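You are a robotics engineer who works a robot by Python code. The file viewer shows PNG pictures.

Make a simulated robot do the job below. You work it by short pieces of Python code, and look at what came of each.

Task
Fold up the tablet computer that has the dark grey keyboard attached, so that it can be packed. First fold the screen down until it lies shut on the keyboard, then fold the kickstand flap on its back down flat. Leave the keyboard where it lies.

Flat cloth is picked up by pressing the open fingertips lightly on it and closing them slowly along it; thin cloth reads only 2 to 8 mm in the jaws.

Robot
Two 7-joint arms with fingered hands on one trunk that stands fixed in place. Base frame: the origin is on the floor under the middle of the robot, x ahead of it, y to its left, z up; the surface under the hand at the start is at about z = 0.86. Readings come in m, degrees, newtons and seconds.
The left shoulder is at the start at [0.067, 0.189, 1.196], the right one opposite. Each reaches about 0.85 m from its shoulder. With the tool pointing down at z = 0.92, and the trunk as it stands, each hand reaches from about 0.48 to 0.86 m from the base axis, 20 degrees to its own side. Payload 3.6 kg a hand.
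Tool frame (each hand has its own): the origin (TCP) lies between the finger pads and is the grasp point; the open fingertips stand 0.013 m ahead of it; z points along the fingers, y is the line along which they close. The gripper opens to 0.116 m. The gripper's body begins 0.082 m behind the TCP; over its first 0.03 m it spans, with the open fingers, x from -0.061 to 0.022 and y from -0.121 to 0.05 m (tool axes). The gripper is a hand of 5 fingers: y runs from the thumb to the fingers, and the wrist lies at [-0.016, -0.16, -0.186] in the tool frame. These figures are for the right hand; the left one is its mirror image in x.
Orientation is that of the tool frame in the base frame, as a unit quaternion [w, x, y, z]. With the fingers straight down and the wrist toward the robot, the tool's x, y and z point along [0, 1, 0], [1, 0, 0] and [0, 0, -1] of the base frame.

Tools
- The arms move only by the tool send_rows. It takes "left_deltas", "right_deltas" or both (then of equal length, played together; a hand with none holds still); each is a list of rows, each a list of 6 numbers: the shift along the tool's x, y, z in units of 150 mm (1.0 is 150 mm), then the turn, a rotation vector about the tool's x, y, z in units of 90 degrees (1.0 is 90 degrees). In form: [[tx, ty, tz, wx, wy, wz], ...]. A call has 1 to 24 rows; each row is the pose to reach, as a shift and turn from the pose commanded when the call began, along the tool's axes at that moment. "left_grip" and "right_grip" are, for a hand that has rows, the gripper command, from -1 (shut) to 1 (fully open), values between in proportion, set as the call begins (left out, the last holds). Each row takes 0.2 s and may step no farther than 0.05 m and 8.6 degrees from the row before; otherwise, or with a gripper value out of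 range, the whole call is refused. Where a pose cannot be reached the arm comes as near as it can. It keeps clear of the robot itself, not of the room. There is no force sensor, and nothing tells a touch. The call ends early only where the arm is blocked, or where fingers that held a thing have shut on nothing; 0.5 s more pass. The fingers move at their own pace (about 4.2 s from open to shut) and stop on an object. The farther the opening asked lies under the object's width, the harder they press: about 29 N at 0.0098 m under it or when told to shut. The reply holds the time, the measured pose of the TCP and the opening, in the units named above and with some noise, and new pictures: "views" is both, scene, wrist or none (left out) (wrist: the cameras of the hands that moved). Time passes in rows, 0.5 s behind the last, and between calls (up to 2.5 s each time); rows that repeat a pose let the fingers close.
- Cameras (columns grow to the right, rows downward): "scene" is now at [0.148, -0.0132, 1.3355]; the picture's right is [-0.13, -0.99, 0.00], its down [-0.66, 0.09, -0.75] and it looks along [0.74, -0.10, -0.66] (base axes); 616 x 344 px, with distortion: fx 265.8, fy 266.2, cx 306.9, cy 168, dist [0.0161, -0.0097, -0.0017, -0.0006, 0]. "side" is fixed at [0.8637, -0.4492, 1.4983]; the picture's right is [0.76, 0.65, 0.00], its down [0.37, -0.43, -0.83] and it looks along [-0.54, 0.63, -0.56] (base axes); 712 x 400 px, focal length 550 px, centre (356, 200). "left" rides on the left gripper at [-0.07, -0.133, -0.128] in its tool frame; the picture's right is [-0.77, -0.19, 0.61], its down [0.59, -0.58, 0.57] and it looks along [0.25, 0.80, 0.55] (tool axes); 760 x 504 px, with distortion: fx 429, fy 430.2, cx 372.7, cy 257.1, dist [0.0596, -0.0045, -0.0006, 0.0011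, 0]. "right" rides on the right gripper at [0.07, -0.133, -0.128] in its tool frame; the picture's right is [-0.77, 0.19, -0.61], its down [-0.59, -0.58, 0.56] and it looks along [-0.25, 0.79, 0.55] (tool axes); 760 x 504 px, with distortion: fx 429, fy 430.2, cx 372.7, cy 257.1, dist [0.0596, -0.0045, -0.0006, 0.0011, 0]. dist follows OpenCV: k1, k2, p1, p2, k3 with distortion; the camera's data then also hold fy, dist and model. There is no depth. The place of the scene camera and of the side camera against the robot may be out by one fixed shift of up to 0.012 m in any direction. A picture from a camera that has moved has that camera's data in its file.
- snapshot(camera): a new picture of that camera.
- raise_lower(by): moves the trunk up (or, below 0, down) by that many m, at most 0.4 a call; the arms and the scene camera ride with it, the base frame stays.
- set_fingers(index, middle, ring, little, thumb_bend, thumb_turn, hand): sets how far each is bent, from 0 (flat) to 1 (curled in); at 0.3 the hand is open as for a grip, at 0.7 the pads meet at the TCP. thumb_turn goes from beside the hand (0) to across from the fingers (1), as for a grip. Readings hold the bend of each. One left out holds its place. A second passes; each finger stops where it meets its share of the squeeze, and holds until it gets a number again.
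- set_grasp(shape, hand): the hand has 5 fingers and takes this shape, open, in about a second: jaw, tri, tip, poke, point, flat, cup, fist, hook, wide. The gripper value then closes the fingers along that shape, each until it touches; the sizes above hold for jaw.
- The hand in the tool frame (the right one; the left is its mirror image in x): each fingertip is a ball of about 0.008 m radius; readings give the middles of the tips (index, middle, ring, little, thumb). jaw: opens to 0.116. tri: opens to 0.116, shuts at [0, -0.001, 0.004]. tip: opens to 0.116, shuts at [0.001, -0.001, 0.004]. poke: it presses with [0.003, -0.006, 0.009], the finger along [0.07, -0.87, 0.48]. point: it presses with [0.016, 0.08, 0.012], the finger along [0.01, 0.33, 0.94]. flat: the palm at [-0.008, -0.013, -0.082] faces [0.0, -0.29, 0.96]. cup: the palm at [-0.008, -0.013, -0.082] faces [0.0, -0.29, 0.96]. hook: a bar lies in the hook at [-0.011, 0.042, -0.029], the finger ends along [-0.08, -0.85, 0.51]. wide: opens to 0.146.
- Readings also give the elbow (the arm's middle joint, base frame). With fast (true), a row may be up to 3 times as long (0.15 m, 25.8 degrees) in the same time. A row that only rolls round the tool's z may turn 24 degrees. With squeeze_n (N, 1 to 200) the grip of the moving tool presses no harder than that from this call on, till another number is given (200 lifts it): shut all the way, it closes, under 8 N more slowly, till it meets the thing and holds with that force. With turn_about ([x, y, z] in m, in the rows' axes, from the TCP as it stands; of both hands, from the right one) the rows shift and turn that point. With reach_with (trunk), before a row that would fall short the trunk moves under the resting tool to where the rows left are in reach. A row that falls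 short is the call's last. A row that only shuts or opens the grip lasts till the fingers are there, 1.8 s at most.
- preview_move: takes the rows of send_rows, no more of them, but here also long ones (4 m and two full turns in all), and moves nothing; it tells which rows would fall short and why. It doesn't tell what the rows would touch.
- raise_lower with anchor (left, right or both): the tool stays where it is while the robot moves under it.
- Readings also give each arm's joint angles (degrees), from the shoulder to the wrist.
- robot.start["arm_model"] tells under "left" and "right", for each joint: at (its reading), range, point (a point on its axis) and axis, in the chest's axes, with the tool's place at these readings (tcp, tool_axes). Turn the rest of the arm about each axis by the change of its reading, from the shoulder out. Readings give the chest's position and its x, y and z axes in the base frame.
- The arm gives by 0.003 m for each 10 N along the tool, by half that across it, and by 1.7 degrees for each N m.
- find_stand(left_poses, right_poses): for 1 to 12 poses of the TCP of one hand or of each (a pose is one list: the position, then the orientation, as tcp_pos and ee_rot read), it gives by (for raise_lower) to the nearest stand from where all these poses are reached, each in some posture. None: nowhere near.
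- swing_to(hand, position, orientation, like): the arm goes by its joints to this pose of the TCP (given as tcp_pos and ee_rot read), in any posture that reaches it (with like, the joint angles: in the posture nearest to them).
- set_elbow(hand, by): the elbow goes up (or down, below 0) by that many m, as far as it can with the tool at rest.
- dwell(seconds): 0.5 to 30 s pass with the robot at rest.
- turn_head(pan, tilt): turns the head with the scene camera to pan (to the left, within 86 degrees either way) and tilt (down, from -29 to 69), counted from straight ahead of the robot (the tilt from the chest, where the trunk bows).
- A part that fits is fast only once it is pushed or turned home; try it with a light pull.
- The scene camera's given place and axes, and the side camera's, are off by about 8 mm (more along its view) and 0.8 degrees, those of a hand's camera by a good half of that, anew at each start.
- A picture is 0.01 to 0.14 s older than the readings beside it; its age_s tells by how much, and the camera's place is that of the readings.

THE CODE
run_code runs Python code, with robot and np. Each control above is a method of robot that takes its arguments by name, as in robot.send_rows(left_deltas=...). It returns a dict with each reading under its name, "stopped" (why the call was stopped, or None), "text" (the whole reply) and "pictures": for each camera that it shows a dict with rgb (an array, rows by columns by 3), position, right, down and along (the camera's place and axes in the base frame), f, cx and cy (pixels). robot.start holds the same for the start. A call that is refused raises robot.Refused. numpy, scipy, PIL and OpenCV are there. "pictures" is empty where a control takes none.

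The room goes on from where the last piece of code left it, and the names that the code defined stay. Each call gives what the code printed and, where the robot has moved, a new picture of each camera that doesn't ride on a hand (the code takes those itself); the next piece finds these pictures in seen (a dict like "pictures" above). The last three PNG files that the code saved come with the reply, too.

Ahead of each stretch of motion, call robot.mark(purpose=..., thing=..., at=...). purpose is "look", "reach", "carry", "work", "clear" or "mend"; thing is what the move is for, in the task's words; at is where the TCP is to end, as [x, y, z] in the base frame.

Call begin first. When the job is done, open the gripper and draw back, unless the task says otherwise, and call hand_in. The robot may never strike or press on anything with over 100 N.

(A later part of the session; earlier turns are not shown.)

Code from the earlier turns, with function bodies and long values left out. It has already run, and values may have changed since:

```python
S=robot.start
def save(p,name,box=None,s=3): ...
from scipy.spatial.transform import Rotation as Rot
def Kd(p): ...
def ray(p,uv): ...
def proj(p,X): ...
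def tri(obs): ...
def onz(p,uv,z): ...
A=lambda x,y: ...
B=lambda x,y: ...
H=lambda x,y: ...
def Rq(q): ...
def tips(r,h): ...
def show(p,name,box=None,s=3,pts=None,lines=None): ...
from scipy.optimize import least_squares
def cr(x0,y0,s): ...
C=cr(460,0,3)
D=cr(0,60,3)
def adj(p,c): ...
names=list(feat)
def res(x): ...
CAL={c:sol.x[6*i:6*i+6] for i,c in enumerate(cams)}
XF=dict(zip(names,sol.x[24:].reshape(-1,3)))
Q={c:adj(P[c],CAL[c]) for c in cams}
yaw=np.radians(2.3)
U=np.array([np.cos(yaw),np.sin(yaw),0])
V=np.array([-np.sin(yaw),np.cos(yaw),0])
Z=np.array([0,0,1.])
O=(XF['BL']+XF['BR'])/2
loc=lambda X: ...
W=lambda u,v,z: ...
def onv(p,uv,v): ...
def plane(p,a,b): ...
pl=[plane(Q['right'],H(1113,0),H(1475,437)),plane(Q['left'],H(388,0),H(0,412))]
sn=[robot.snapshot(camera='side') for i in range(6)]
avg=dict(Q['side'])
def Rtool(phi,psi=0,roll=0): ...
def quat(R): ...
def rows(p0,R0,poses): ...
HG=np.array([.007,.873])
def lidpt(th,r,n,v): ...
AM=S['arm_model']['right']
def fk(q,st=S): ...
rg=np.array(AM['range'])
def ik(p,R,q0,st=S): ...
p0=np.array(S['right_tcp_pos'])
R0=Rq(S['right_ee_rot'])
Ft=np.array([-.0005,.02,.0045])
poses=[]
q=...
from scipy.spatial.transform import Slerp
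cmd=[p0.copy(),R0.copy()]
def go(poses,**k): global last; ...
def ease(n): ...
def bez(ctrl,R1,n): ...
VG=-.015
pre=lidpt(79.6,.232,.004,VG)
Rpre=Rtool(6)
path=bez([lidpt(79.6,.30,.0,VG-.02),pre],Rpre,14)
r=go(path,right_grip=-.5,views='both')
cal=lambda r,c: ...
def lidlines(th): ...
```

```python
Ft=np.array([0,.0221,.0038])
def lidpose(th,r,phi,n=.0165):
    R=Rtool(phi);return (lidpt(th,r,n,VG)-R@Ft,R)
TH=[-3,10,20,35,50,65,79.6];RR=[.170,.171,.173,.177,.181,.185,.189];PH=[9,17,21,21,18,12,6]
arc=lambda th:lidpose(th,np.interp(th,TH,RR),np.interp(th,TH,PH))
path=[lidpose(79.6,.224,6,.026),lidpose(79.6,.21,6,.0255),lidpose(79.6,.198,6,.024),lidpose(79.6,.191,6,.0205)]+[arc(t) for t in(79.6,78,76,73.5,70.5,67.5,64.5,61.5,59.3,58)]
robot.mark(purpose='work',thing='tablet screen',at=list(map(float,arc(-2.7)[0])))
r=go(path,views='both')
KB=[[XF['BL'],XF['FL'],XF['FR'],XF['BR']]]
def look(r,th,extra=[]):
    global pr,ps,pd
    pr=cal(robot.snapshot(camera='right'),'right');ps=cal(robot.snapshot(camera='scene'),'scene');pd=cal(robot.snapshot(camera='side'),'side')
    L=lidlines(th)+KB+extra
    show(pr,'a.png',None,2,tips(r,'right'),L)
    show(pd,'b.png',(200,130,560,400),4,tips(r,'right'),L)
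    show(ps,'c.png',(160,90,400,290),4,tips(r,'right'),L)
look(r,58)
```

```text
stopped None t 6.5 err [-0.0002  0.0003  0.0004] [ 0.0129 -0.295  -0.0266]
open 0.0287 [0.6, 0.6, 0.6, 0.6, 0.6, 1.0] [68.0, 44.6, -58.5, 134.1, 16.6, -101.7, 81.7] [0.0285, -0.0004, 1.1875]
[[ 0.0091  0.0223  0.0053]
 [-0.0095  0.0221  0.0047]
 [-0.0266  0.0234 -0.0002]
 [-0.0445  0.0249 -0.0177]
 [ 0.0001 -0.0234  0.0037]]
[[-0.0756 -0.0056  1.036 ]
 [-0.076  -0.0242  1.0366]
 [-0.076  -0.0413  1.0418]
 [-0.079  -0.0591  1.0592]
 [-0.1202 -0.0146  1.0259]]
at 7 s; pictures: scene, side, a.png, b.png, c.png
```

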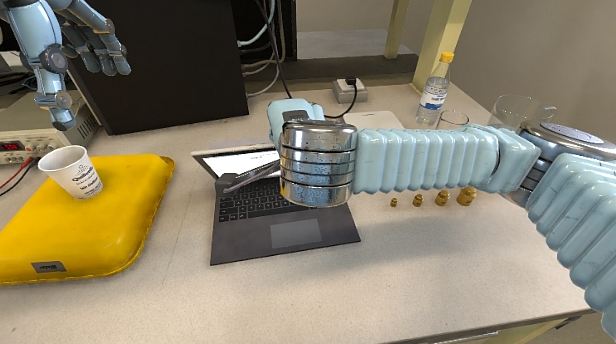

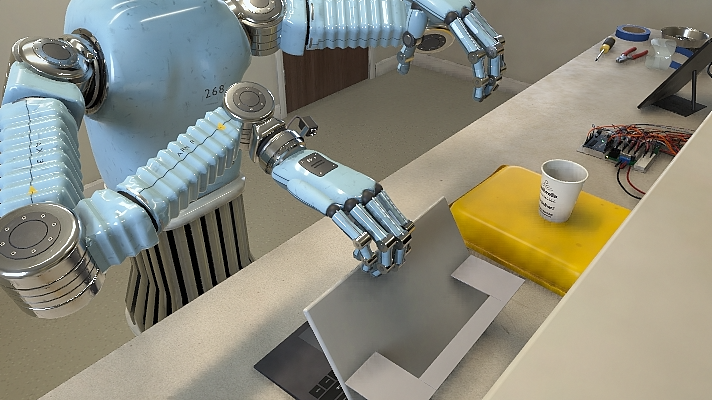

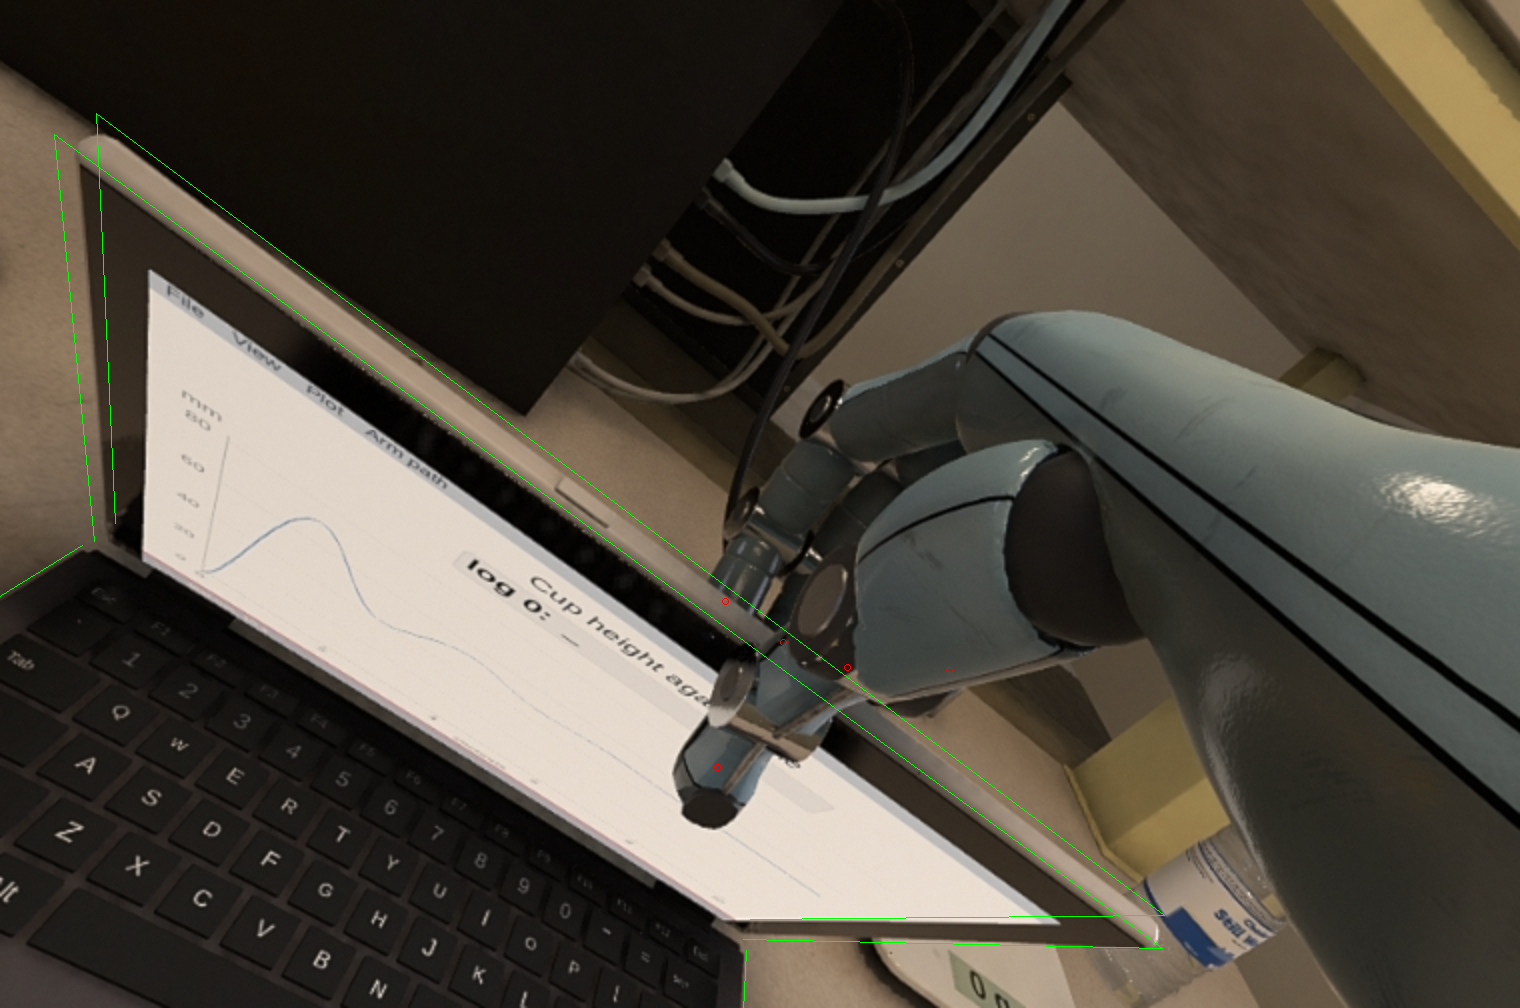

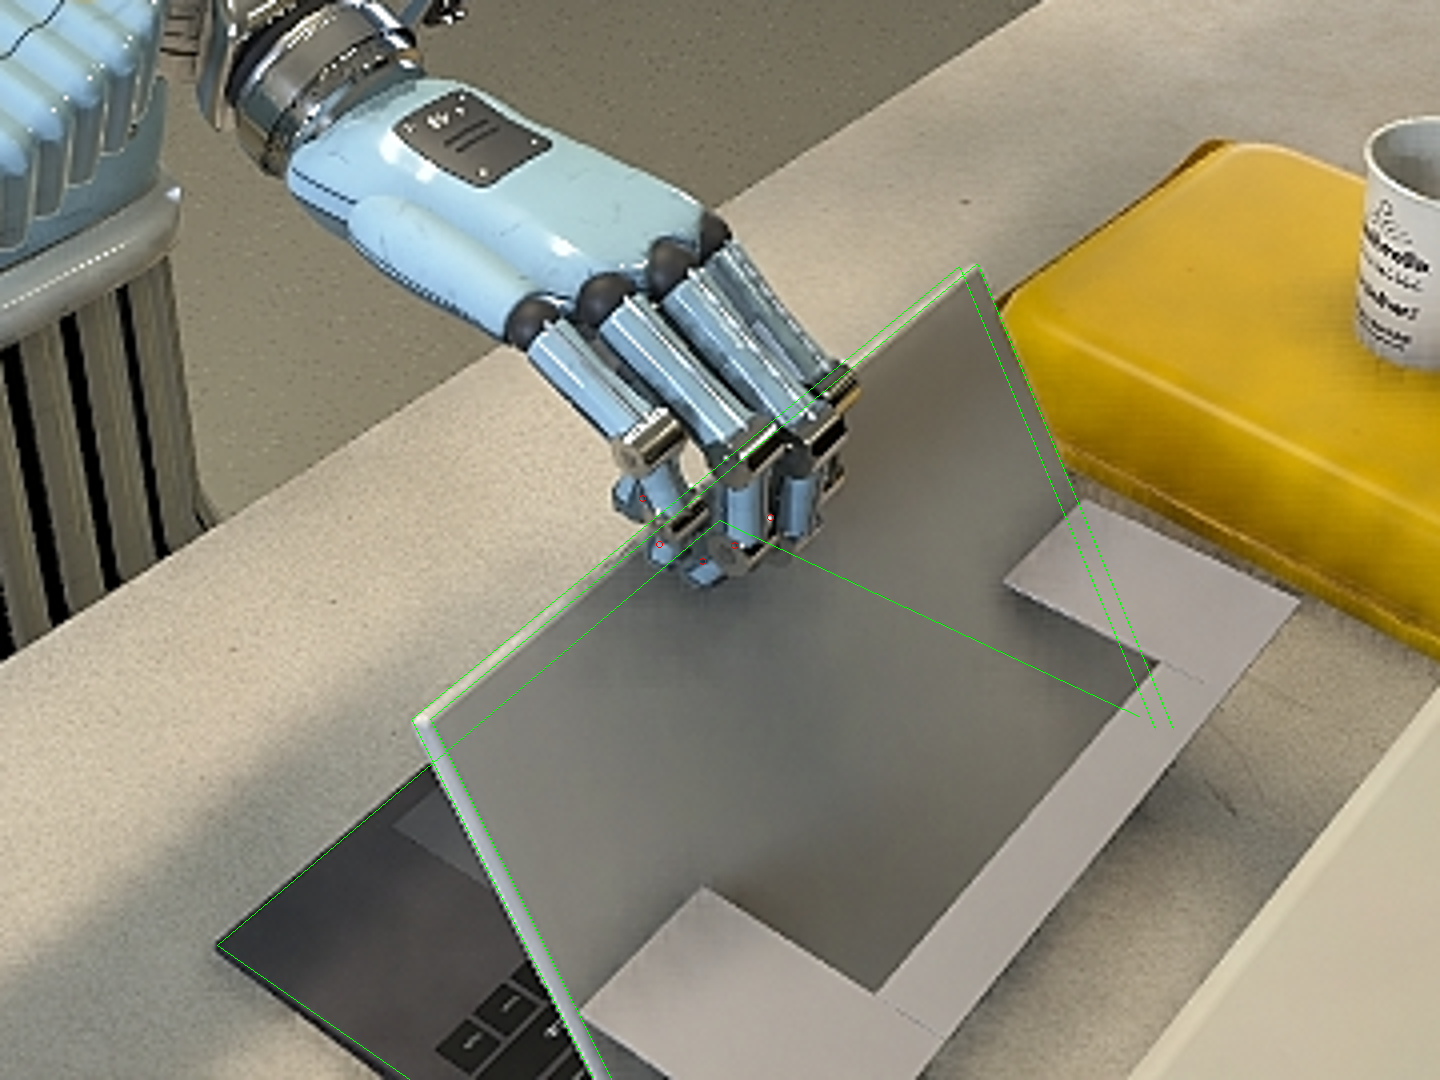

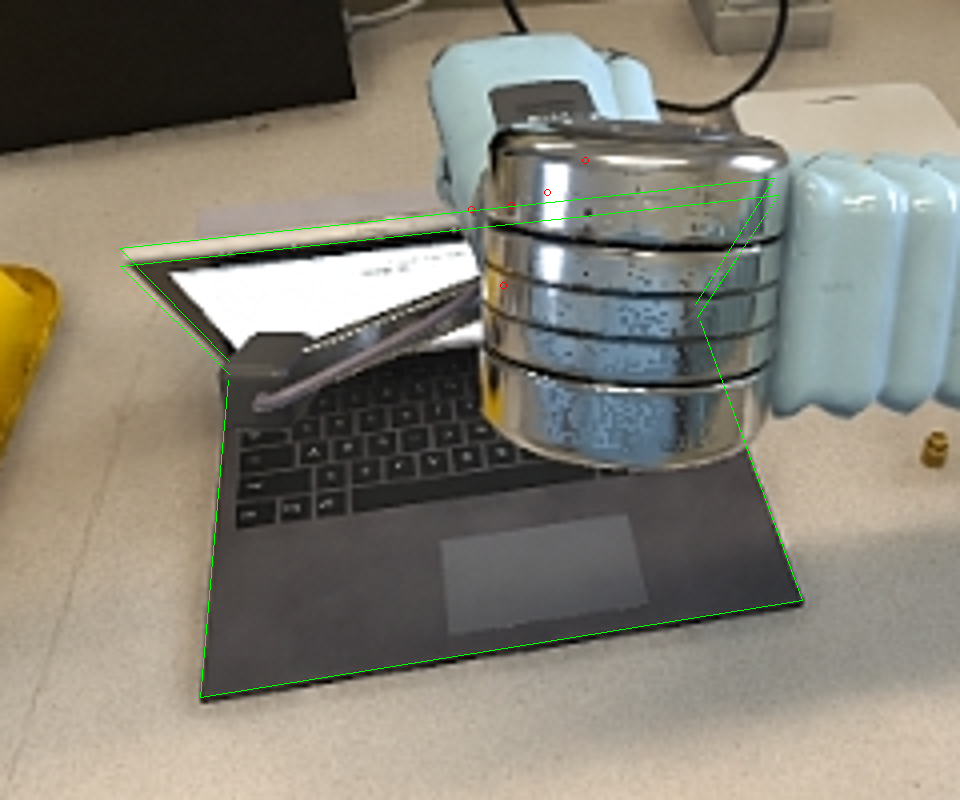

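```python
RR=[.168,.169,.170,.175,.1805,.185,.189]
path=[arc(t) for t in(56.5,53.5,50,46.5,43,39.5,36,32.5,29,26,24)]
pv=robot.preview_move(right_deltas=rows(*cmd,path))['text'];print(pv)
if pv.startswith('every'):
    r=go(path);look(r,24)
```

```text
every row is in reach
right fingertips at the last pose, as now bent (base frame): [[0.476, -0.019, 0.957], [0.477, -0.038, 0.957], [0.477, -0.055, 0.962], [0.474, -0.072, 0.979], [0.434, -0.03, 0.942]]
stopped None t 9.2 err [ 0.0002 -0.001   0.0001] [-0.0138 -0.1075  0.0561]
open 0.0287 [0.6, 0.6, 0.6, 0.6, 0.6, 1.0] [56.7, 41.7, -77.5, 141.8, -12.6, -107.1, 88.9] [0.0284, -0.0003, 1.1871]
[[ 0.0091  0.0223  0.0053]
 [-0.0095  0.0221  0.0047]
 [-0.0266  0.0234 -0.0002]
 [-0.0445  0.0249 -0.0177]
 [-0.0008 -0.0246  0.0044]]
[[-0.1419 -0.0069  0.9565]
 [-0.1423 -0.0255  0.9571]
 [-0.1429 -0.0426  0.9621]
 [-0.1478 -0.0605  0.979 ]
 [-0.186  -0.0168  0.9406]]
at 9 s; pictures: scene, side, a.png, b.png, c.png
```

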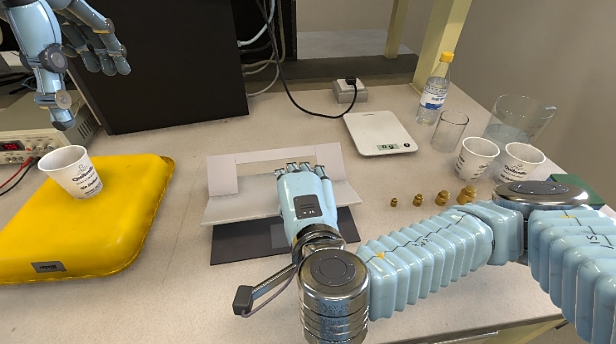

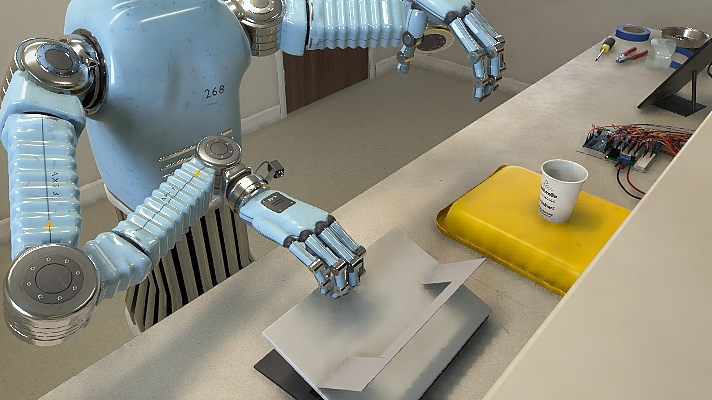

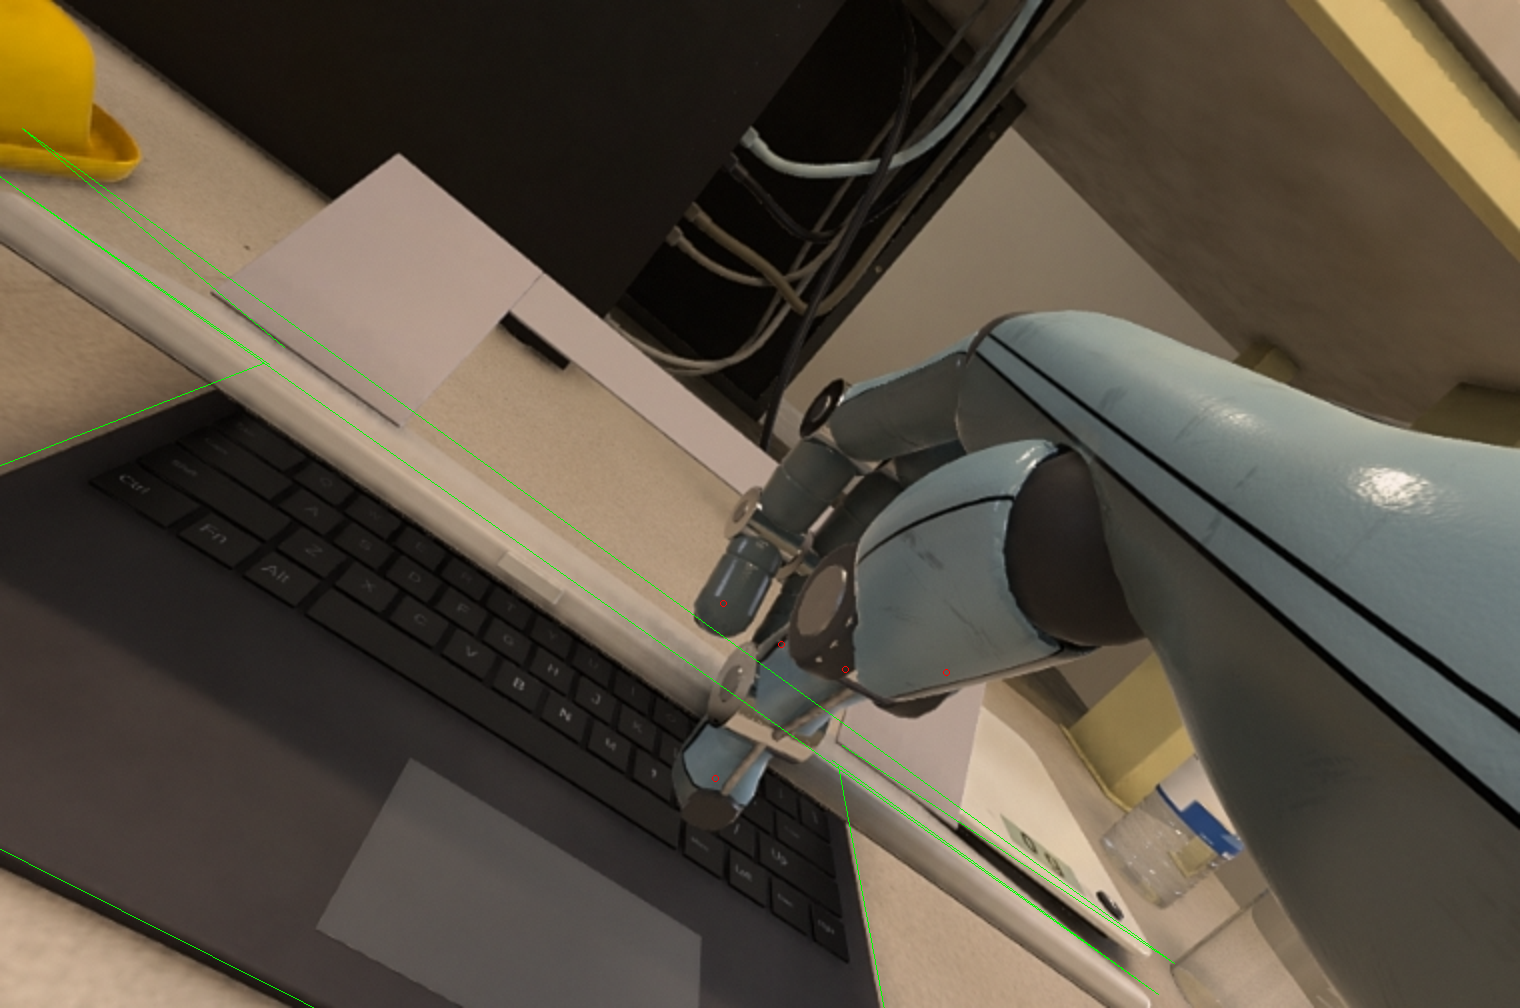

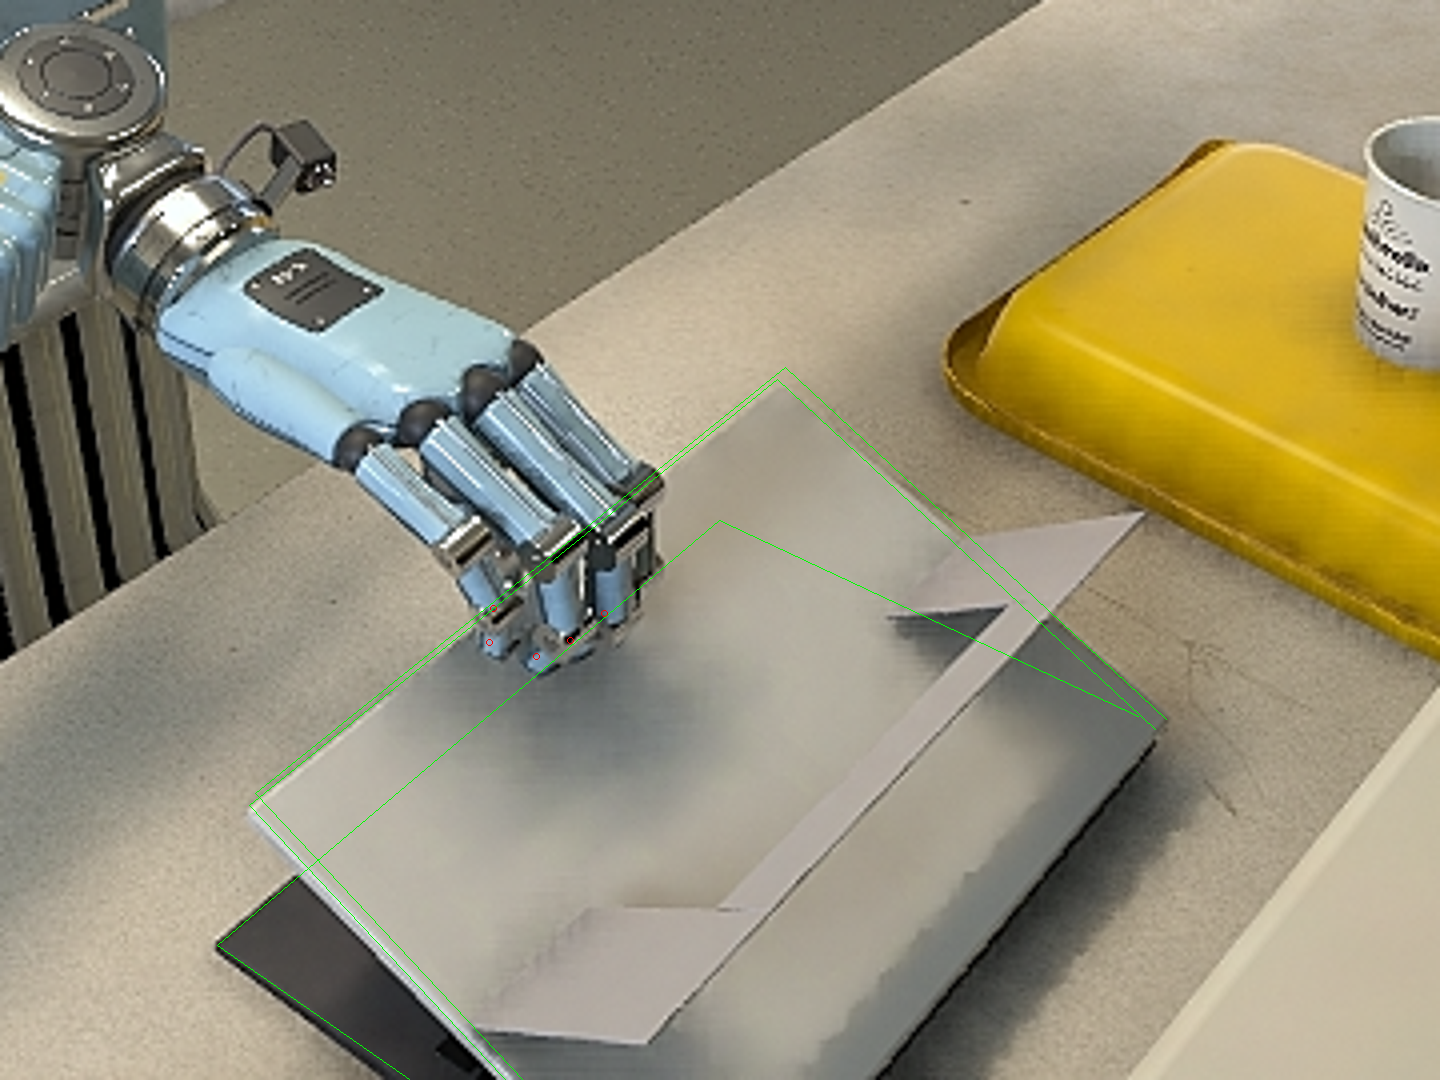

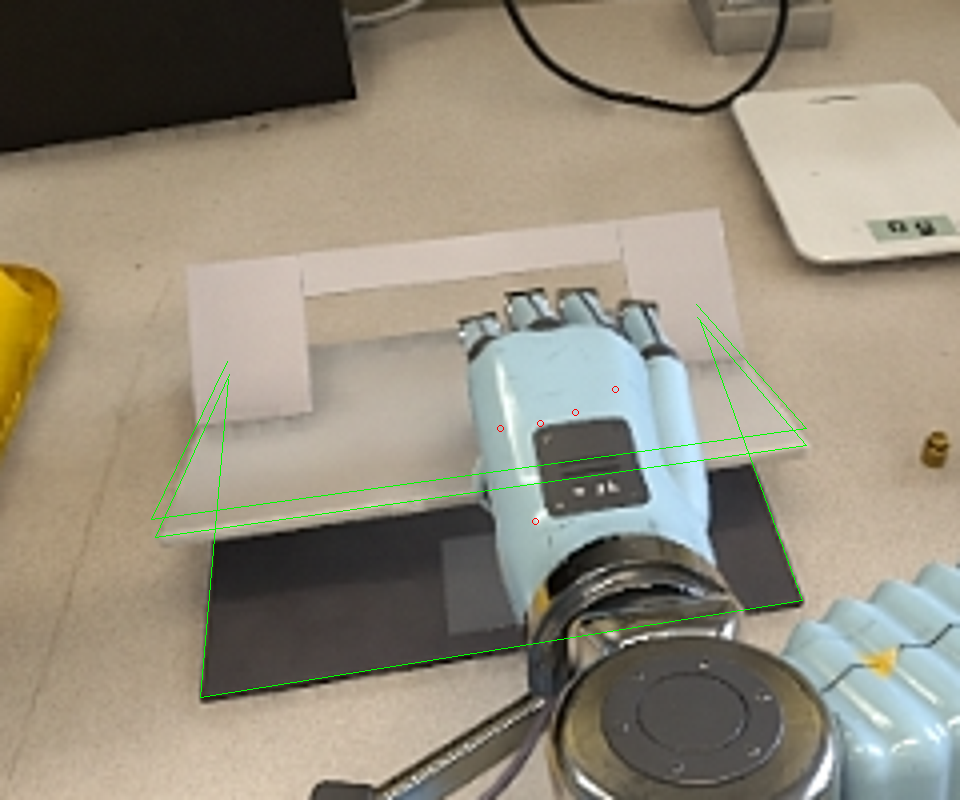

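```python
Bs=cr(200,130,4);Cs=cr(160,90,4)
for n,o in dict(TL=[(pd,Bs(780,385)),(ps,Cs(160,540))],TR=[(pd,Bs(248,815)),(ps,Cs(806,448)),(pr,H(1148,1003))],
 footL=[(pr,H(399,153)),(pd,Bs(1146,512)),(ps,Cs(187,266))],footR=[(pd,Bs(647,1043)),(ps,Cs(720,209))],
 hin=[(pr,H(400,425)),(pd,Bs(888,617)),(ps,Cs(312,412))],cross=[(pr,H(508,310)),(pd,Bs(1008,604)),(ps,Cs(305,297))],
 tpFL=[(pr,H(317,927)),(Q['scene'],A(561,895)),(Q['side'],B(445,478))],ctrl=[(pr,H(88,484)),(Q['scene'],A(293,760)),(Q['left'],C(541,1315))]).items():
    X,e=tri(o);print(n,loc(X),e)
print('btn',onv(pr,H(532,575),.039))
print('bottom',onv(pd,Bs(1157,738),.146))
show(pr,'a.png',(230,220,450,440),6,tips(r,'right'))
pl_=cal(robot.snapshot(camera='left'),'left');show(pl_,'b.png',(460,200,760,504),3)
```

```text
TL [-0.1748  0.1455  0.9518] [0.0009, 0.0009]
TR [-0.1752 -0.1468  0.951 ] [0.0007, 0.0006, 0.0003]
footL [-0.0119  0.1445  0.9722] [0.001, 0.0008, 0.0002]
footR [-0.0132 -0.1472  0.9727] [0.0, 0.0]
hin [-0.0815  0.0867  0.9214] [0.0016, 0.001, 0.0007]
cross [-0.0325  0.0854  0.9579] [0.0012, 0.0006, 0.001]
tpFL [-0.1912  0.0286  0.8671] [0.0009, 0.0007, 0.0002]
ctrl [-0.1102  0.1344  0.8701] [0.0014, 0.0019, 0.0009]
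btn [-0.1873  0.039   0.9549]
bottom [0.0084 0.146  0.8692]
at 9 s; pictures: a.png, b.png
```

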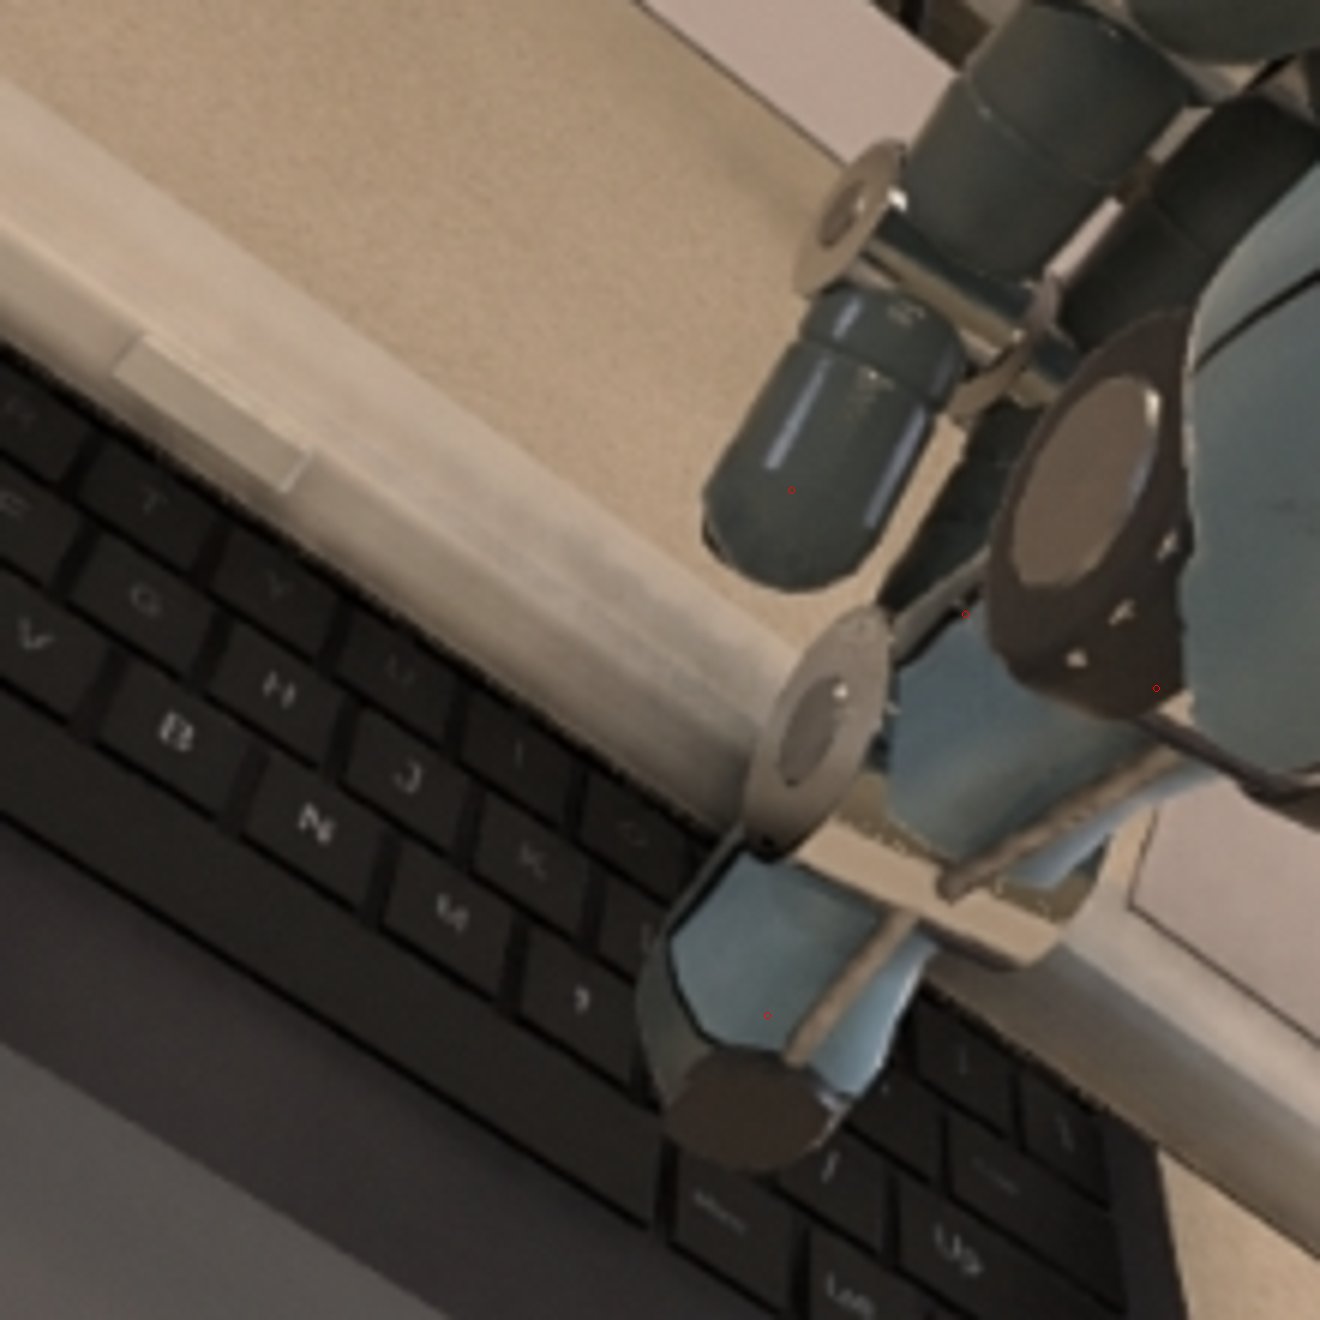

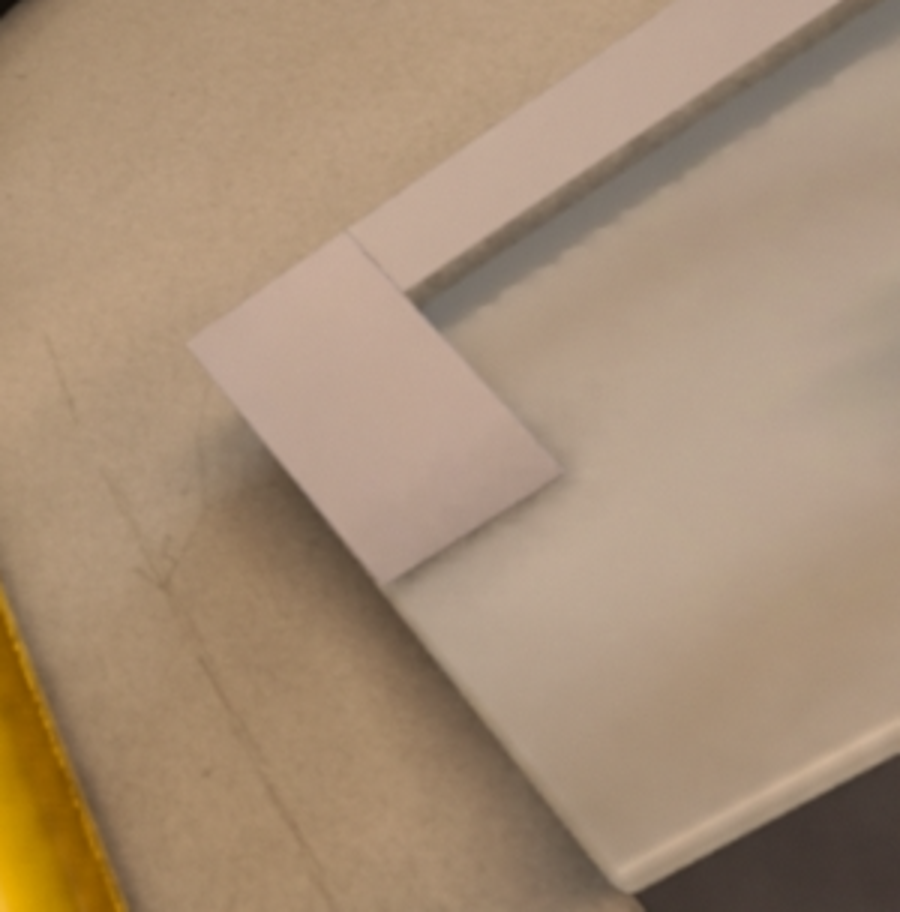

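```python
Rm=Rq(r['right_ee_rot']);pm=np.array(r['right_tcp_pos'])
def ontx(uv,x):
    o,d=ray(pr,uv);o=Rm.T@(o-pm);d=Rm.T@d;return o+d*(x-o[0])/d[0]
E=cr(230,220,6)
for x in(.009,.011,.013,.015): print(x,'IP',ontx(E(812,730),x),'MCP',ontx(E(1085,478),x+.006),'nail',ontx(E(750,1110),x-.011))
# keyboard height from keys seen in the first right picture and now
for n,a,b in[('Left',D(86,1072),H(741,871)),('Up',D(204,1035),H(779,855)),('rk',D(238,1172),H(848,962))]:
    X,e=tri([(Q['right'],a),(pr,b)]);print(n,loc(X),e)
CH=np.array([.006,.8765]);Tt=np.array([-.0004,-.024,.004])
def thpose(a,rad,phi):
    R=Rtool(phi);t=np.radians(a);return (W(CH[0]-rad*np.cos(t),VG-.0004,CH[1]+rad*np.sin(t))-R@Tt,R)
t0=loc(cmd[0]+cmd[1]@Tt);print(t0,np.hypot(t0[0]-CH[0],t0[2]-CH[1]),np.degrees(np.arctan2(t0[2]-CH[1],CH[0]-t0[0])))
path=[thpose(a,rad,phi) for a,rad,phi in[(17.5,.2,21.5),(15,.1995,22.5),(12,.199,24),(9,.199,25.5),(6,.199,27),(3.5,.199,28.5),(1.8,.1995,29.5),(.8,.2,30)]]
print(robot.preview_move(right_deltas=rows(*cmd,path))['text'])
q=np.array(r['right_joint angles'])
for p,R in path:
    q,e=ik(p,R,q);print(q.round(),round(e,1),fk(q)[2][3],fk(q)[2][5])
print(onz(Q['scene'],(385,343),.86),onz(Q['scene'],(615,303),.86),onz(Q['side'],(40,399),.86),onz(Q['side'],(560,66),.86))
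```

```text
0.009 IP [ 0.009  -0.014  -0.0097] MCP [ 0.015  -0.0214 -0.046 ] nail [-0.002  -0.031   0.0056]
0.011 IP [ 0.011  -0.0179 -0.0135] MCP [ 0.017  -0.0254 -0.049 ] nail [ 0.     -0.0338  0.0019]
0.013 IP [ 0.013  -0.0219 -0.0174] MCP [ 0.019  -0.0295 -0.052 ] nail [ 0.002  -0.0367 -0.0018]
0.015 IP [ 0.015  -0.0258 -0.0213] MCP [ 0.021  -0.0336 -0.055 ] nail [ 0.004  -0.0395 -0.0055]
Left [-0.1028 -0.0862  0.8706] [0.0, 0.0]
Up [-0.0839 -0.1034  0.8722] [0.0005, 0.0005]
rk [-0.1102 -0.1333  0.8695] [0.0007, 0.0007]
[-0.1858 -0.0154  0.9411] 0.20234921289008967 18.603704979947018
every row is in reach
right fingertips at the last pose, as now bent (base frame): [[0.465, -0.019, 0.901], [0.466, -0.038, 0.901], [0.465, -0.056, 0.906], [0.459, -0.073, 0.923], [0.425, -0.03, 0.879]]
[  54.   41.  -76.  141.  -15. -106.   87.] 0.0 [ 0.2963 -0.3358  1.0385] [ 0.2383 -0.0533  1.0638]
[  51.   40.  -76.  140.  -19. -105.   86.] 0.0 [ 0.2854 -0.337   1.0242] [ 0.2342 -0.0535  1.0518]
[  47.   40.  -77.  139.  -25. -103.   84.] 0.0 [ 0.2721 -0.3386  1.0093] [ 0.2291 -0.0537  1.0363]
[  44.   39.  -77.  138.  -30. -101.   83.] 0.0 [ 0.2578 -0.3402  0.9951] [ 0.2241 -0.0539  1.0208]
[ 40.  39. -77. 136. -34. -98.  83.] 0.0 [ 0.2427 -0.3417  0.9821] [ 0.2199 -0.054   1.005 ]
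[ 37.  38. -77. 134. -39. -95.  83.] 0.0 [ 0.2281 -0.3427  0.9708] [ 0.2164 -0.0542  0.9909]
[ 34.  38. -76. 133. -42. -93.  82.] 0.0 [ 0.2148 -0.3431  0.9614] [ 0.2139 -0.0543  0.9813]
[ 32.  37. -74. 133. -44. -91.  81.] 0.0 [ 0.2032 -0.3428  0.9537] [ 0.2125 -0.0543  0.976 ]
[ 0.2447 -0.1502  0.86  ] [ 0.2458 -0.5548  0.86  ] [ 0.2464 -0.3807  0.86  ] [0.2476 1.2488 0.86  ]
at 9 s; pictures: scene, side
```

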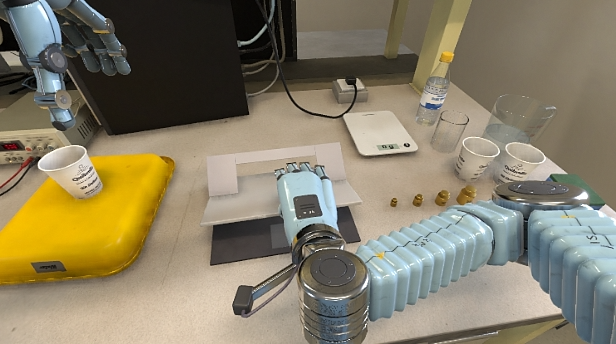

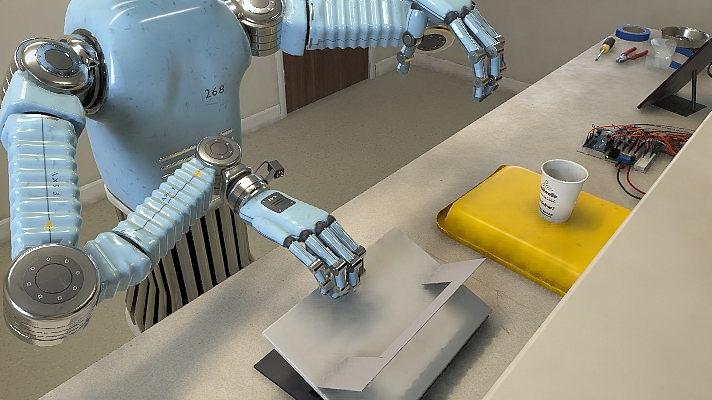

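```python
path=[thpose(a,rad,phi) for a,rad,phi in[(17.6,.2018,21.7),(15.3,.2015,23),(12.5,.2013,24.7),(9.7,.2013,26.3),(7,.2014,27.8),(4.6,.2015,29),(2.7,.2017,30),(1.4,.202,30.3),
 (.7,.203,30),(.4,.2045,29),(.3,.206,27.5),(.3,.2075,25.5),(.3,.209,22.5),(.3,.2105,19),(.3,.2118,15.5),(.3,.2126,12.5),(.3,.213,10.5),(.3,.2132,9.5)]]
print(loc(path[-1][0]+path[-1][1]@Ft),loc(path[-1][0]+path[-1][1]@Tt),r['right_elbow'])
pv=robot.preview_move(right_deltas=rows(*cmd,path))['text'];print(pv)
if pv.startswith('every'):
    robot.mark(purpose='work',thing='tablet screen',at=list(map(float,path[-1][0])))
    r=go(path);HG=CH
    def lidlines(th):
        return [[lidpt(th,-.004,n,.146),lidpt(th,.196,n,.146),lidpt(th,.196,n,-.146),lidpt(th,-.004,n,-.146)] for n in(.0085,)]
    look(r,-2.8);show(pr,'a.png',None,2,tips(r,'right'));print(r['right_elbow'])
```

```text
[-0.1618 -0.015   0.8854] [-0.2072 -0.0154  0.8776] [0.3035, -0.3332, 1.0486]
every row is in reach
right fingertips at the last pose, as now bent (base frame): [[0.457, -0.02, 0.884], [0.458, -0.039, 0.884], [0.458, -0.056, 0.889], [0.459, -0.073, 0.907], [0.412, -0.031, 0.878]]
stopped None t 13.3 err [-0.0001  0.0009  0.0007] [0.0843 0.1263 0.1149]
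open 0.0283 [0.6, 0.6, 0.6, 0.6, 0.6, 1.0] [47.1, 39.9, -72.4, 137.6, -7.1, -101.6, 85.0] [0.0283, -0.0005, 1.1869]
[[ 0.0091  0.0212  0.0038]
 [-0.0095  0.0221  0.0047]
 [-0.0266  0.0234 -0.0002]
 [-0.0445  0.0249 -0.0177]
 [ 0.     -0.0212  0.0028]]
[[-0.1627 -0.0051  0.8859]
 [-0.1617 -0.0237  0.8852]
 [-0.1613 -0.0408  0.8902]
 [-0.1627 -0.0587  0.9076]
 [-0.2047 -0.0141  0.88  ]]
[0.2742, -0.3398, 1.0103]
at 13 s; pictures: scene, side, b.png, c.png, a.png
```

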